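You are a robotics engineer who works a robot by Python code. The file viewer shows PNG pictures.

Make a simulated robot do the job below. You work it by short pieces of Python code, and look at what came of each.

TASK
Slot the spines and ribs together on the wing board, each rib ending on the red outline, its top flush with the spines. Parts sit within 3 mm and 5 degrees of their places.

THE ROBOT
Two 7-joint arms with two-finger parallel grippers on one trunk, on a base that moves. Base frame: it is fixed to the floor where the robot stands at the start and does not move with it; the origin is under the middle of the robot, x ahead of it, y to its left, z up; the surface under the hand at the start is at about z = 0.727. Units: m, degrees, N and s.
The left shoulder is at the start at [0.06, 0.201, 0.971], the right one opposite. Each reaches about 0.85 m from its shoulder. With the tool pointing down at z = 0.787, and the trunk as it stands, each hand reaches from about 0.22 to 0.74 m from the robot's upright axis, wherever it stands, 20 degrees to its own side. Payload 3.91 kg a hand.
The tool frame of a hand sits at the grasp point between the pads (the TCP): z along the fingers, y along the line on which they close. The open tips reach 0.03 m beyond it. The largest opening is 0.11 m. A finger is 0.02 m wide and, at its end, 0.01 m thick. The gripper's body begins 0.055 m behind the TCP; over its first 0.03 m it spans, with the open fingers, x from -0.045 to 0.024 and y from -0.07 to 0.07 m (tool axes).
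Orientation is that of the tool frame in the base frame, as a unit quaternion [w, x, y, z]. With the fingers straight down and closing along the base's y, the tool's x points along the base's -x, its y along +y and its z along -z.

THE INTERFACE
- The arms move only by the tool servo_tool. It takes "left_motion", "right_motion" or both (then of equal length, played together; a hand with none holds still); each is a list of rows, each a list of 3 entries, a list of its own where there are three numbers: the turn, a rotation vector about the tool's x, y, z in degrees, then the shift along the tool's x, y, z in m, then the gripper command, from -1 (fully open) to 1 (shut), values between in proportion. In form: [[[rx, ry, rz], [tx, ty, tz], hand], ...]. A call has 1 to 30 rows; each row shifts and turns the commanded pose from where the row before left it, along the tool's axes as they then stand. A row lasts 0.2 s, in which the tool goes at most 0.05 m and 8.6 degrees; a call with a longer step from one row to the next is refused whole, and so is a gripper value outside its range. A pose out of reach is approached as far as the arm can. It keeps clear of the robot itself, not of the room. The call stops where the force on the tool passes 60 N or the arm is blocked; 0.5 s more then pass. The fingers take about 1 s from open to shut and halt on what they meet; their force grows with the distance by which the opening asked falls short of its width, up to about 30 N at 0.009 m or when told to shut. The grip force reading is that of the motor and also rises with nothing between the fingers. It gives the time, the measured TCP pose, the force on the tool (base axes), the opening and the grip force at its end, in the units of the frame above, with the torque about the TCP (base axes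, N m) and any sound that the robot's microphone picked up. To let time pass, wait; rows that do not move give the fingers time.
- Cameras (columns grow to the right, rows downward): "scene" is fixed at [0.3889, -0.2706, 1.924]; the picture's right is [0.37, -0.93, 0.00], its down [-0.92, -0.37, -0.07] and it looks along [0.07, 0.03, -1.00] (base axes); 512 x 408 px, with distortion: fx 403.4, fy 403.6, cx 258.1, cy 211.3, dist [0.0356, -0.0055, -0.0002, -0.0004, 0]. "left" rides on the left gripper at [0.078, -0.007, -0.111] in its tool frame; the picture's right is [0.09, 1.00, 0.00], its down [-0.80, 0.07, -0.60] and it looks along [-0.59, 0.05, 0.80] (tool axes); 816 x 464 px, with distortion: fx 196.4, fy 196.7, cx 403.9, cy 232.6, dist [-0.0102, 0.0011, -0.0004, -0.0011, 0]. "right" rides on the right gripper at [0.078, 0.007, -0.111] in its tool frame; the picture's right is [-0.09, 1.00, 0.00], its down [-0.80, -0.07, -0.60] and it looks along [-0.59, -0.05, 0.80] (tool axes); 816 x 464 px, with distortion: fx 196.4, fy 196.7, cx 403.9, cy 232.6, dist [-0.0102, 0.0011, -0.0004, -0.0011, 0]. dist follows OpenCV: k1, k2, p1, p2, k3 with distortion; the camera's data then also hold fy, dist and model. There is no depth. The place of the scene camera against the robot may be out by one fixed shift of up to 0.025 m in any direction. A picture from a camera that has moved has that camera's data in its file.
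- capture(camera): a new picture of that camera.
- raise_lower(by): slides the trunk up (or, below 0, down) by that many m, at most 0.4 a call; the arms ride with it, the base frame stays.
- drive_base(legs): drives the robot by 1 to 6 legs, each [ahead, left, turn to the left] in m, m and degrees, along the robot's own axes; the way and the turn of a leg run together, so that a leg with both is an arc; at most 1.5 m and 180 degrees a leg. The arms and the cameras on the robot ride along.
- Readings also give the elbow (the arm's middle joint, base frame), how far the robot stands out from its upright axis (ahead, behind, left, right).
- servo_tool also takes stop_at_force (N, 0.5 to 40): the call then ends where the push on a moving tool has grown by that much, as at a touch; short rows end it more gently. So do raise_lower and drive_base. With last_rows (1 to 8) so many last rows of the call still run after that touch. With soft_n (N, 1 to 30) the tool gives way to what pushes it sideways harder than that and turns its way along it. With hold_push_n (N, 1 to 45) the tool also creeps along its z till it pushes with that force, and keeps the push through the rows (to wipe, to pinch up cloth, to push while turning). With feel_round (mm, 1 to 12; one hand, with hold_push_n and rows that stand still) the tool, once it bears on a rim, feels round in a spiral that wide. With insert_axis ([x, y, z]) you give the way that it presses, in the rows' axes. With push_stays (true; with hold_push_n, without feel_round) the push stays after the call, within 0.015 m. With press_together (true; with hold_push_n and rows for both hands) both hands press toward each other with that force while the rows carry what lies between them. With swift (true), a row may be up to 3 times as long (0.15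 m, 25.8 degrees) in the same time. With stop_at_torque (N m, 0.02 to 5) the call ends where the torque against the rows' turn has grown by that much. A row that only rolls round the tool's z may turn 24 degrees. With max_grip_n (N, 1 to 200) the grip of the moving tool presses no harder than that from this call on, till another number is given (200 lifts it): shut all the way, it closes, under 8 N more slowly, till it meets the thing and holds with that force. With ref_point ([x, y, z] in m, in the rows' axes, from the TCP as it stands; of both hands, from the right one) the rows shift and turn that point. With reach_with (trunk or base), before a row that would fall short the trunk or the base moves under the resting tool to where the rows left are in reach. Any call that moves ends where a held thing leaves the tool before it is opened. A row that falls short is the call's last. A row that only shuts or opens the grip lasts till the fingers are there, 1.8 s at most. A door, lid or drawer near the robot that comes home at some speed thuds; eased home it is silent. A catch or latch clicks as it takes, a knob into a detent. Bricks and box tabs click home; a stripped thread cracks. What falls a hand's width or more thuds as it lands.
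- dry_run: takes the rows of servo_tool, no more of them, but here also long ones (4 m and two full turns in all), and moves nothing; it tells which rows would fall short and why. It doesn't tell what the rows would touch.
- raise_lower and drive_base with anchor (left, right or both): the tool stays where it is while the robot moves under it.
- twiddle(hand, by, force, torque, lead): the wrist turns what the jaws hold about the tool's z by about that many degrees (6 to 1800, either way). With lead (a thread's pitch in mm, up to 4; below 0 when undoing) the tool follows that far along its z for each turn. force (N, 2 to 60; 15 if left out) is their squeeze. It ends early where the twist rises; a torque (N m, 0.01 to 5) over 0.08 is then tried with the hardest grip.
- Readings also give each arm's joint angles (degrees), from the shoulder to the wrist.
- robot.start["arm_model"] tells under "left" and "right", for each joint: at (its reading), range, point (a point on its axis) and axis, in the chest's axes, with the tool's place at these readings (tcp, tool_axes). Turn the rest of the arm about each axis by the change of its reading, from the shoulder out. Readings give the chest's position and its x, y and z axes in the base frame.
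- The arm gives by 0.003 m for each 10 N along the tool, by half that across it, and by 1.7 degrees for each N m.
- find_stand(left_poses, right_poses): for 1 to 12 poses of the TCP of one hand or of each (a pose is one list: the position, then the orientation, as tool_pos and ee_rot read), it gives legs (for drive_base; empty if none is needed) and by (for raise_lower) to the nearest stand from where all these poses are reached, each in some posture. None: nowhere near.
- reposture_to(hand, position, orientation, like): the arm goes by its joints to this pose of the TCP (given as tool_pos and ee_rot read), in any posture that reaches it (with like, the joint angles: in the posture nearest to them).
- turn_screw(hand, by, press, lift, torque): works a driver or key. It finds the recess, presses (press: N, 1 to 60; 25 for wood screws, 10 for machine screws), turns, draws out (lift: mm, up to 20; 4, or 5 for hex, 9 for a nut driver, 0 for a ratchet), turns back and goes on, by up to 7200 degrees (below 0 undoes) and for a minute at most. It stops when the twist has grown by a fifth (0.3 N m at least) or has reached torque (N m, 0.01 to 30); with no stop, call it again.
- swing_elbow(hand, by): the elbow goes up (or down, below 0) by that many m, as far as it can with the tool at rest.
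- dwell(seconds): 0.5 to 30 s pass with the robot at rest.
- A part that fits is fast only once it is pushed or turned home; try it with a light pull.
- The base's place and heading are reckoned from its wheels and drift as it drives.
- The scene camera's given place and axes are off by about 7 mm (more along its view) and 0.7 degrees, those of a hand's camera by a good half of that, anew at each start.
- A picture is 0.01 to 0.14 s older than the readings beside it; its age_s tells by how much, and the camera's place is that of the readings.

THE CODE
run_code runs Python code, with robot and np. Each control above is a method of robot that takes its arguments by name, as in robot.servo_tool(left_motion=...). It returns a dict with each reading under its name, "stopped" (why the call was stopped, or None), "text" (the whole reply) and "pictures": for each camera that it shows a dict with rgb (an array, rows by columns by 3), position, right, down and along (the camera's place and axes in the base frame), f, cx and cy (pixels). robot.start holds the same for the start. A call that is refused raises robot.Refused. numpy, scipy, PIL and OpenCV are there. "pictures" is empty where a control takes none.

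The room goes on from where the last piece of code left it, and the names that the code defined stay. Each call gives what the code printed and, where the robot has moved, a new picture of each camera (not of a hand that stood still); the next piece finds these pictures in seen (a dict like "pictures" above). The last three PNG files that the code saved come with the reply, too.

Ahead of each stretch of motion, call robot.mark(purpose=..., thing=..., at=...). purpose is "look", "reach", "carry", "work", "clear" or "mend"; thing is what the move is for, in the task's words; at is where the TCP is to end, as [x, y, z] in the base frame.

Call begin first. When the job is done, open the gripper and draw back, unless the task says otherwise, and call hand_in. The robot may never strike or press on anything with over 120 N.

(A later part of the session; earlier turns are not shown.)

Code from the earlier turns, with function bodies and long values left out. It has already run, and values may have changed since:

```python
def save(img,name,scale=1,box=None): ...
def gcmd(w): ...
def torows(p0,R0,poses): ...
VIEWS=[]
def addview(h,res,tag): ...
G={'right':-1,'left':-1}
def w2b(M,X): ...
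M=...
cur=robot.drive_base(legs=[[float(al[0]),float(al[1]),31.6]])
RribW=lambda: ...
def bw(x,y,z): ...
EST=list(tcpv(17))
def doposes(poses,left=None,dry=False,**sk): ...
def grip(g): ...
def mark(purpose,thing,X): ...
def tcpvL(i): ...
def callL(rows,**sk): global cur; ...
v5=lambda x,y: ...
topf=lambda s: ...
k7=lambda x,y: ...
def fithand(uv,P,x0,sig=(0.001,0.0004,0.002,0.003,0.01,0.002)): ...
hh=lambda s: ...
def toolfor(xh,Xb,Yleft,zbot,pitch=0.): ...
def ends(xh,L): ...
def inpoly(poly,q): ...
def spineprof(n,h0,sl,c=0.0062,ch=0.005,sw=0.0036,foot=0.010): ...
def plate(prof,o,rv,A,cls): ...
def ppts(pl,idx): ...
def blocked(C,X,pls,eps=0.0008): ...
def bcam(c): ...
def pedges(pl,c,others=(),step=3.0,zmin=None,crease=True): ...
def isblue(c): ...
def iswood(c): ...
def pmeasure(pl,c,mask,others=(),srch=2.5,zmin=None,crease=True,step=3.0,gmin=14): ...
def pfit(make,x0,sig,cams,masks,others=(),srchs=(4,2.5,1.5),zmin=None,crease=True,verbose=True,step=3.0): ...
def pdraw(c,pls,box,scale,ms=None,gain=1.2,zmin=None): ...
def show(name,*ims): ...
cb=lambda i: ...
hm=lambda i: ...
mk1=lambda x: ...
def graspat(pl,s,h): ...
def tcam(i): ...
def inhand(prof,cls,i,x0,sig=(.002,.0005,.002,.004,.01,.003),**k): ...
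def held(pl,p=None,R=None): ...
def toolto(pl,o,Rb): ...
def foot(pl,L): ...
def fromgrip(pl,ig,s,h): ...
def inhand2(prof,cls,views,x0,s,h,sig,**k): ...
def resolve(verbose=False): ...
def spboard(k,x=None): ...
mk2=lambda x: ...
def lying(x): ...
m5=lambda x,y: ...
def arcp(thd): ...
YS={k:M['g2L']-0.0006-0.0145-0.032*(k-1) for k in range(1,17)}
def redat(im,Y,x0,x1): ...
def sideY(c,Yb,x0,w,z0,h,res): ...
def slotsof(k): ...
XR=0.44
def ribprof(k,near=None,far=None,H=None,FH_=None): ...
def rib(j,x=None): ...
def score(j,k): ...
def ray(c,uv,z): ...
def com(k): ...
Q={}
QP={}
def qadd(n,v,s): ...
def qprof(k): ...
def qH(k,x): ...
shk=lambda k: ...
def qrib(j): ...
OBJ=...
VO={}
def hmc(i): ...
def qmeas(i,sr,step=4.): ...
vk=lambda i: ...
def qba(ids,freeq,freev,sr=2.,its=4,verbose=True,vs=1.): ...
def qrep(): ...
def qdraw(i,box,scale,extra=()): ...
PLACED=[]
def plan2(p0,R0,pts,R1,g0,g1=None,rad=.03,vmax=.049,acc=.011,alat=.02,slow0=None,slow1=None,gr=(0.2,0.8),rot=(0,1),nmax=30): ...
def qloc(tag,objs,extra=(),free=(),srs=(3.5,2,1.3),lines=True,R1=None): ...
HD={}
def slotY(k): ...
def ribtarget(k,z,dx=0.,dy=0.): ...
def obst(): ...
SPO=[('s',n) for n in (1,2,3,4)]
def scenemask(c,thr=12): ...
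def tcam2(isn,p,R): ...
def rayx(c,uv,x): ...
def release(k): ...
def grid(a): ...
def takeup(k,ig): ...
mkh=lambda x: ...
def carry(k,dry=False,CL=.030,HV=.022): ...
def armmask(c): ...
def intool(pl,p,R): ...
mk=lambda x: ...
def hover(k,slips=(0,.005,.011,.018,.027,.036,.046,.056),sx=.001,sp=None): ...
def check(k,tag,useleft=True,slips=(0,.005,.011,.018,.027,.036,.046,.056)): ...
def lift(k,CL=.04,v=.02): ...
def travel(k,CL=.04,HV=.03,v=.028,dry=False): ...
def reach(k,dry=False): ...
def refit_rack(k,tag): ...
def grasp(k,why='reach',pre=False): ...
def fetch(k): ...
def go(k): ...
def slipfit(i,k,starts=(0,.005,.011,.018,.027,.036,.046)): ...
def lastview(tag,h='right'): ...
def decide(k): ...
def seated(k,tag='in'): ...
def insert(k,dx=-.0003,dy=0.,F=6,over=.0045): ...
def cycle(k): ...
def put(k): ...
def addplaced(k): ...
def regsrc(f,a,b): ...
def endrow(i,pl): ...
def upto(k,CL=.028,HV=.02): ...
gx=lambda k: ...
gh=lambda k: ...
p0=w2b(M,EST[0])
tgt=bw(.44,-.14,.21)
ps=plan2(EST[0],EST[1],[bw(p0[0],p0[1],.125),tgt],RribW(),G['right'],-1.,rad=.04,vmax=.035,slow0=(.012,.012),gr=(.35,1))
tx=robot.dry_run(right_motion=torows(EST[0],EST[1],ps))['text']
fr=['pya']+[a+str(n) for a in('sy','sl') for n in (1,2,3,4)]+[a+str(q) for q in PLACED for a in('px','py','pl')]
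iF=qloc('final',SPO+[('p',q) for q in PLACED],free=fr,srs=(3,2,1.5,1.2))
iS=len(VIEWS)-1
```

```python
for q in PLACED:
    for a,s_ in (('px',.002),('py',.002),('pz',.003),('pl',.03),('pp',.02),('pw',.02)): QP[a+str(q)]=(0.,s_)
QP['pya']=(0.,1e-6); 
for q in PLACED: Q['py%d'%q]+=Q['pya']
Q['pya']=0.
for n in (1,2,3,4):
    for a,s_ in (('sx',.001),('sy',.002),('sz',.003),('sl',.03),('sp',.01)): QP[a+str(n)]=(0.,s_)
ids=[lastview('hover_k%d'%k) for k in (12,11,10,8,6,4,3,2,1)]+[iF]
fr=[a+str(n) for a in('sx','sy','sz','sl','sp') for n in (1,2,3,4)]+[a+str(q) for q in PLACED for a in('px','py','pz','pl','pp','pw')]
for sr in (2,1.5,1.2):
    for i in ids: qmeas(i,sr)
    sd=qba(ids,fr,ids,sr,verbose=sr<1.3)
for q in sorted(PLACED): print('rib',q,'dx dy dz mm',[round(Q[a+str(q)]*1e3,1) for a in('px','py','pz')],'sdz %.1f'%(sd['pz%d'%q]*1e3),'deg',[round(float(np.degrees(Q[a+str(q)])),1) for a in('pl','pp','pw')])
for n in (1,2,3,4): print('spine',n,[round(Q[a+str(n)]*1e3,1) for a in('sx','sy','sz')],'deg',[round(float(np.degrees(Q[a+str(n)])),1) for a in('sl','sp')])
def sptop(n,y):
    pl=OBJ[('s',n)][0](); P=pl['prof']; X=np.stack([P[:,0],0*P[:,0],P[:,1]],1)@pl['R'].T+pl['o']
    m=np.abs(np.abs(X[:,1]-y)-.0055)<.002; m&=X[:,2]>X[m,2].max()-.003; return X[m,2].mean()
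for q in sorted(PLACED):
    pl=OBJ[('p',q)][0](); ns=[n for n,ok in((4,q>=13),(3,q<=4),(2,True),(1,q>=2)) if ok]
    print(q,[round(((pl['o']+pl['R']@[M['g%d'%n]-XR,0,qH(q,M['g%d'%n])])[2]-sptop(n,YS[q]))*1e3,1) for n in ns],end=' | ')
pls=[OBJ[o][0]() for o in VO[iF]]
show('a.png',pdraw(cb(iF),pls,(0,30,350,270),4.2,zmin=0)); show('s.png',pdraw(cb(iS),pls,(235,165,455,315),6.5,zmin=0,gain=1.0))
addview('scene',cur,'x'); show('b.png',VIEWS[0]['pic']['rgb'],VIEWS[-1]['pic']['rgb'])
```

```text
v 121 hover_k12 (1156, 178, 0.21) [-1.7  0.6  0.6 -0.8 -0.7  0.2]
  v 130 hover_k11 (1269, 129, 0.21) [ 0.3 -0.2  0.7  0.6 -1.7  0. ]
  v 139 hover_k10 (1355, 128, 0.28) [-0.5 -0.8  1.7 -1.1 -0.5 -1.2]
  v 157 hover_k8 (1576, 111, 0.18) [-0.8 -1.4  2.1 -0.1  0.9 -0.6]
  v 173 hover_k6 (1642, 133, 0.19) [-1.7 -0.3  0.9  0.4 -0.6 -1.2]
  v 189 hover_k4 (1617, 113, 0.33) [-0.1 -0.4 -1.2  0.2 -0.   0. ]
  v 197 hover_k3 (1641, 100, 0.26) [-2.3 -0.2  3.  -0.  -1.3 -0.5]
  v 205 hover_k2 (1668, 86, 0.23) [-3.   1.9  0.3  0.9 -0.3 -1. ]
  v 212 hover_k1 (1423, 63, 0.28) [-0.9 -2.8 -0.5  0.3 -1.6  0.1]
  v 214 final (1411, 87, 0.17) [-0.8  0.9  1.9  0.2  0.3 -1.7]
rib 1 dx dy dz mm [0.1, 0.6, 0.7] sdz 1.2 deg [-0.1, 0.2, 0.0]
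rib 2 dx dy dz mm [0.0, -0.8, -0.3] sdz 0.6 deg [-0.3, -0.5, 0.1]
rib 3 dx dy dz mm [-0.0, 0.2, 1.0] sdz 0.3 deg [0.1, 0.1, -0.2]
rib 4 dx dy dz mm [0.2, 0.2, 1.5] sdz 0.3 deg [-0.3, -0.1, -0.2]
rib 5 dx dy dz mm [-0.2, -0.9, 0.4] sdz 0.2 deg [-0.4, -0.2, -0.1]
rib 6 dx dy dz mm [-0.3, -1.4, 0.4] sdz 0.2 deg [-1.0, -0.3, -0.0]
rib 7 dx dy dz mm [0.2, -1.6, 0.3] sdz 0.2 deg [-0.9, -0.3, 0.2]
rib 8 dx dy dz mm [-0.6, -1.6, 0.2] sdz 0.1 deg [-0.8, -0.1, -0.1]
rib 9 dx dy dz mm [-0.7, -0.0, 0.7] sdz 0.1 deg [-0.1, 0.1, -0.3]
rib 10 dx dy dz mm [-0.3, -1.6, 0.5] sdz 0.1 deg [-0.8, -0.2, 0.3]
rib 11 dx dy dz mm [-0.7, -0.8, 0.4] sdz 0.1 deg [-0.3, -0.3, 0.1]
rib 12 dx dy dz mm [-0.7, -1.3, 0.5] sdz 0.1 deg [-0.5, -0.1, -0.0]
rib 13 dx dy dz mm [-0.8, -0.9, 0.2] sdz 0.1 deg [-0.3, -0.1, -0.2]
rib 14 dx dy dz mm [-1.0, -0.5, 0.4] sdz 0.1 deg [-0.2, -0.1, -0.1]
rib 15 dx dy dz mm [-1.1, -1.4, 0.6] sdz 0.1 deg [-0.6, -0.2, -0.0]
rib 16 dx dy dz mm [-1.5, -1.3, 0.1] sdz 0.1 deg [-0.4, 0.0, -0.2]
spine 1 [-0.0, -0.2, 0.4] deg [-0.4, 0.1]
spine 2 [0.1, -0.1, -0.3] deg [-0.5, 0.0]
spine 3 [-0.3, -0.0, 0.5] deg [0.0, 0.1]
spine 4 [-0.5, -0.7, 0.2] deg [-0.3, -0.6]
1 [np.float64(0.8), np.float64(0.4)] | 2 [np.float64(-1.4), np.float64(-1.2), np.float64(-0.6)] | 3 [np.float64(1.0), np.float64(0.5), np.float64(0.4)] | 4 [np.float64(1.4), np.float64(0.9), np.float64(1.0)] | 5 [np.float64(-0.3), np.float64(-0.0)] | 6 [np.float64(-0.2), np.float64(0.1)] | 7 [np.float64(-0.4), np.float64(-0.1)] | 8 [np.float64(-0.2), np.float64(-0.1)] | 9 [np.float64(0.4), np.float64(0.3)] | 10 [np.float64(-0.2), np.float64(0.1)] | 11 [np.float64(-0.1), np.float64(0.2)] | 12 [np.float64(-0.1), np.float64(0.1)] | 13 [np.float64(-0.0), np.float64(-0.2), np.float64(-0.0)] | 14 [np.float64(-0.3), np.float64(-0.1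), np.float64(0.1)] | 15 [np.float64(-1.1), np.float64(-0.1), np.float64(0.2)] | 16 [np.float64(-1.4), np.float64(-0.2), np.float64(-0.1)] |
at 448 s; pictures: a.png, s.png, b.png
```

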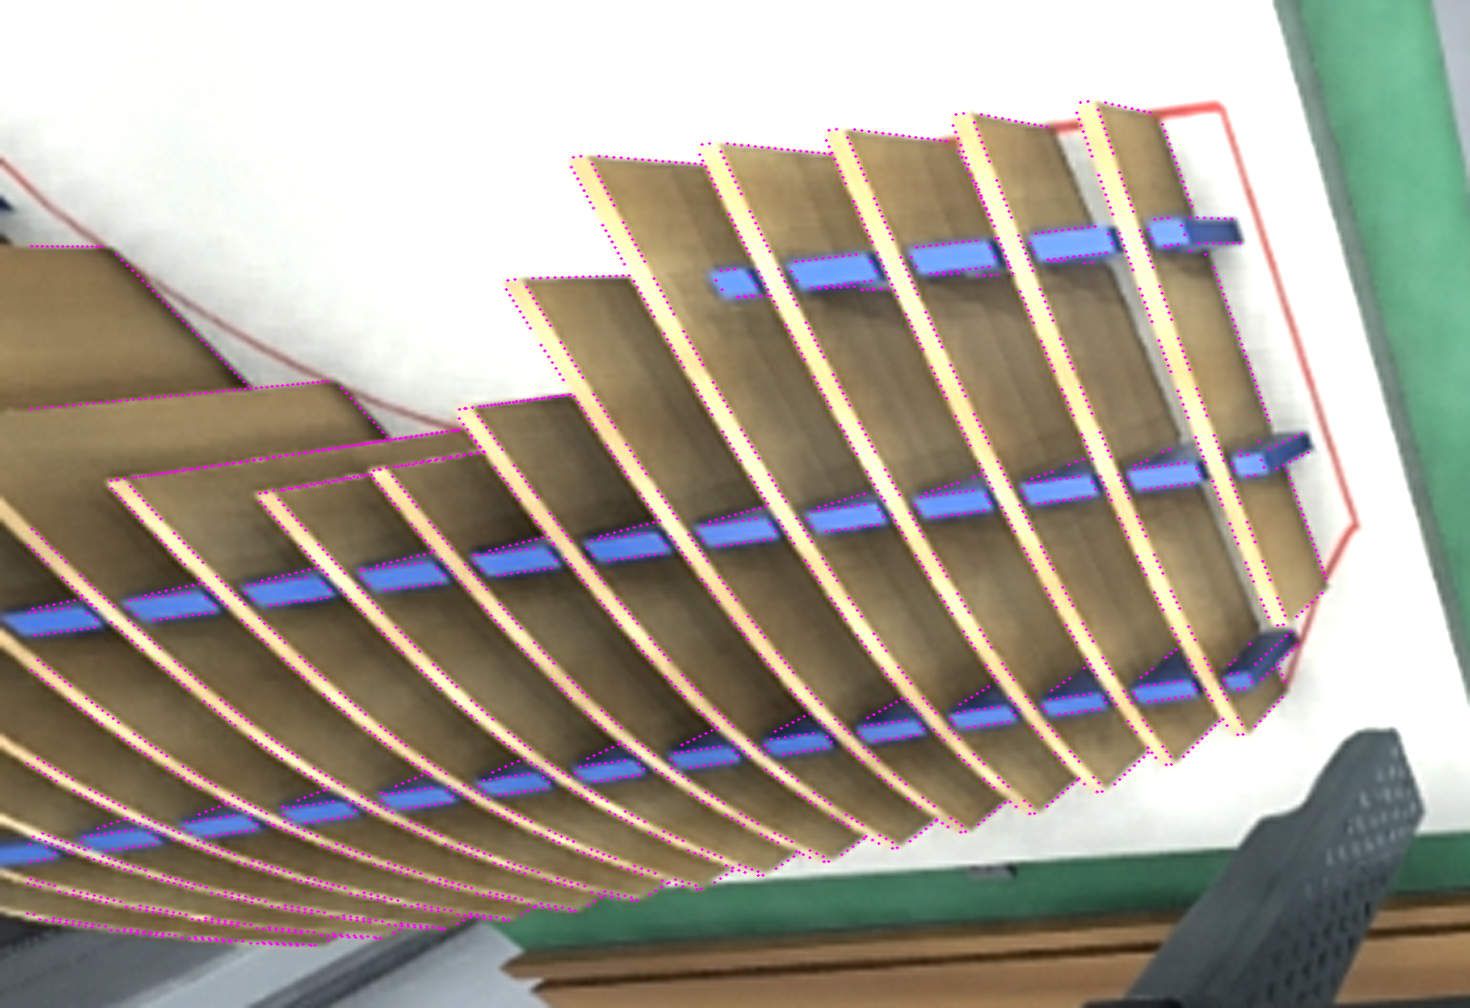

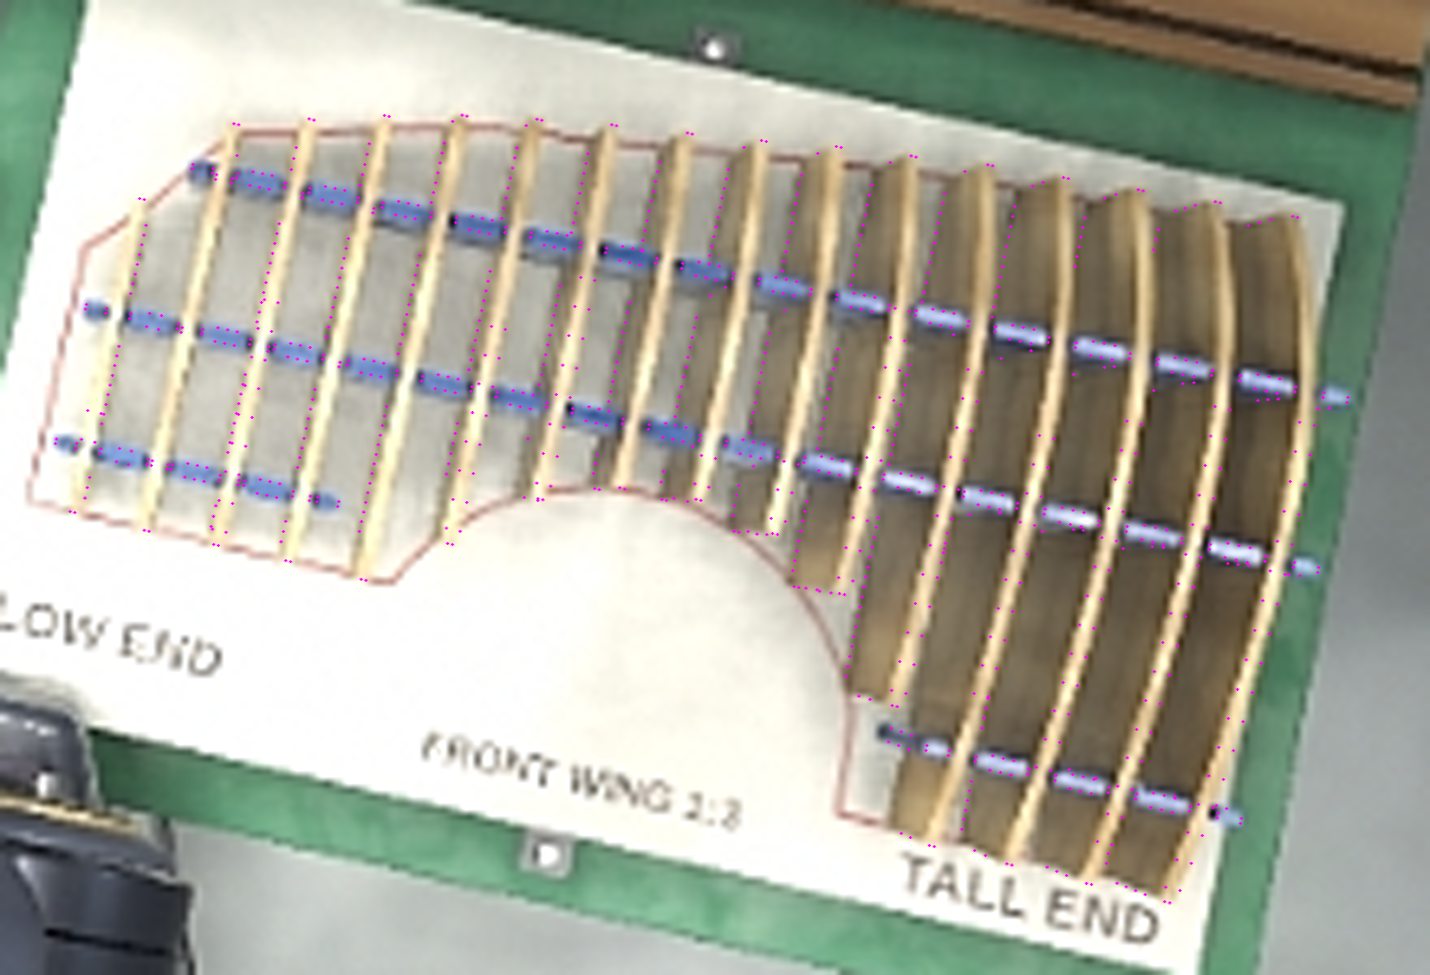

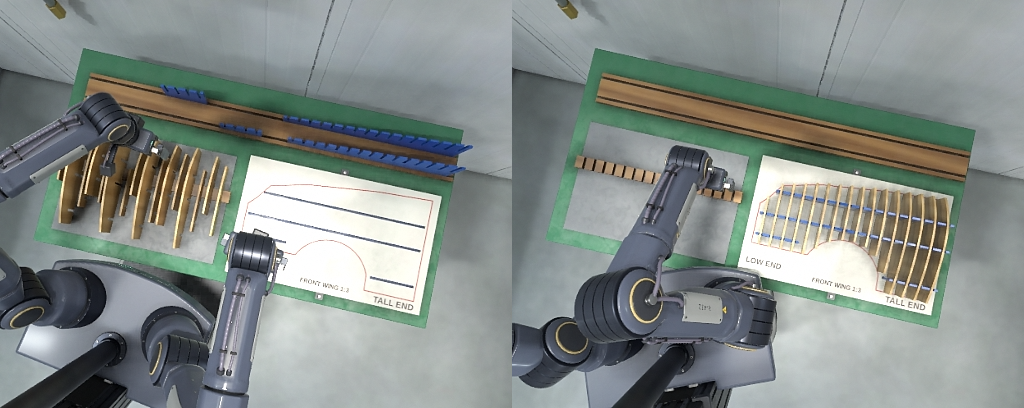

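Request:
hand_in()

```text
Handed in.
```

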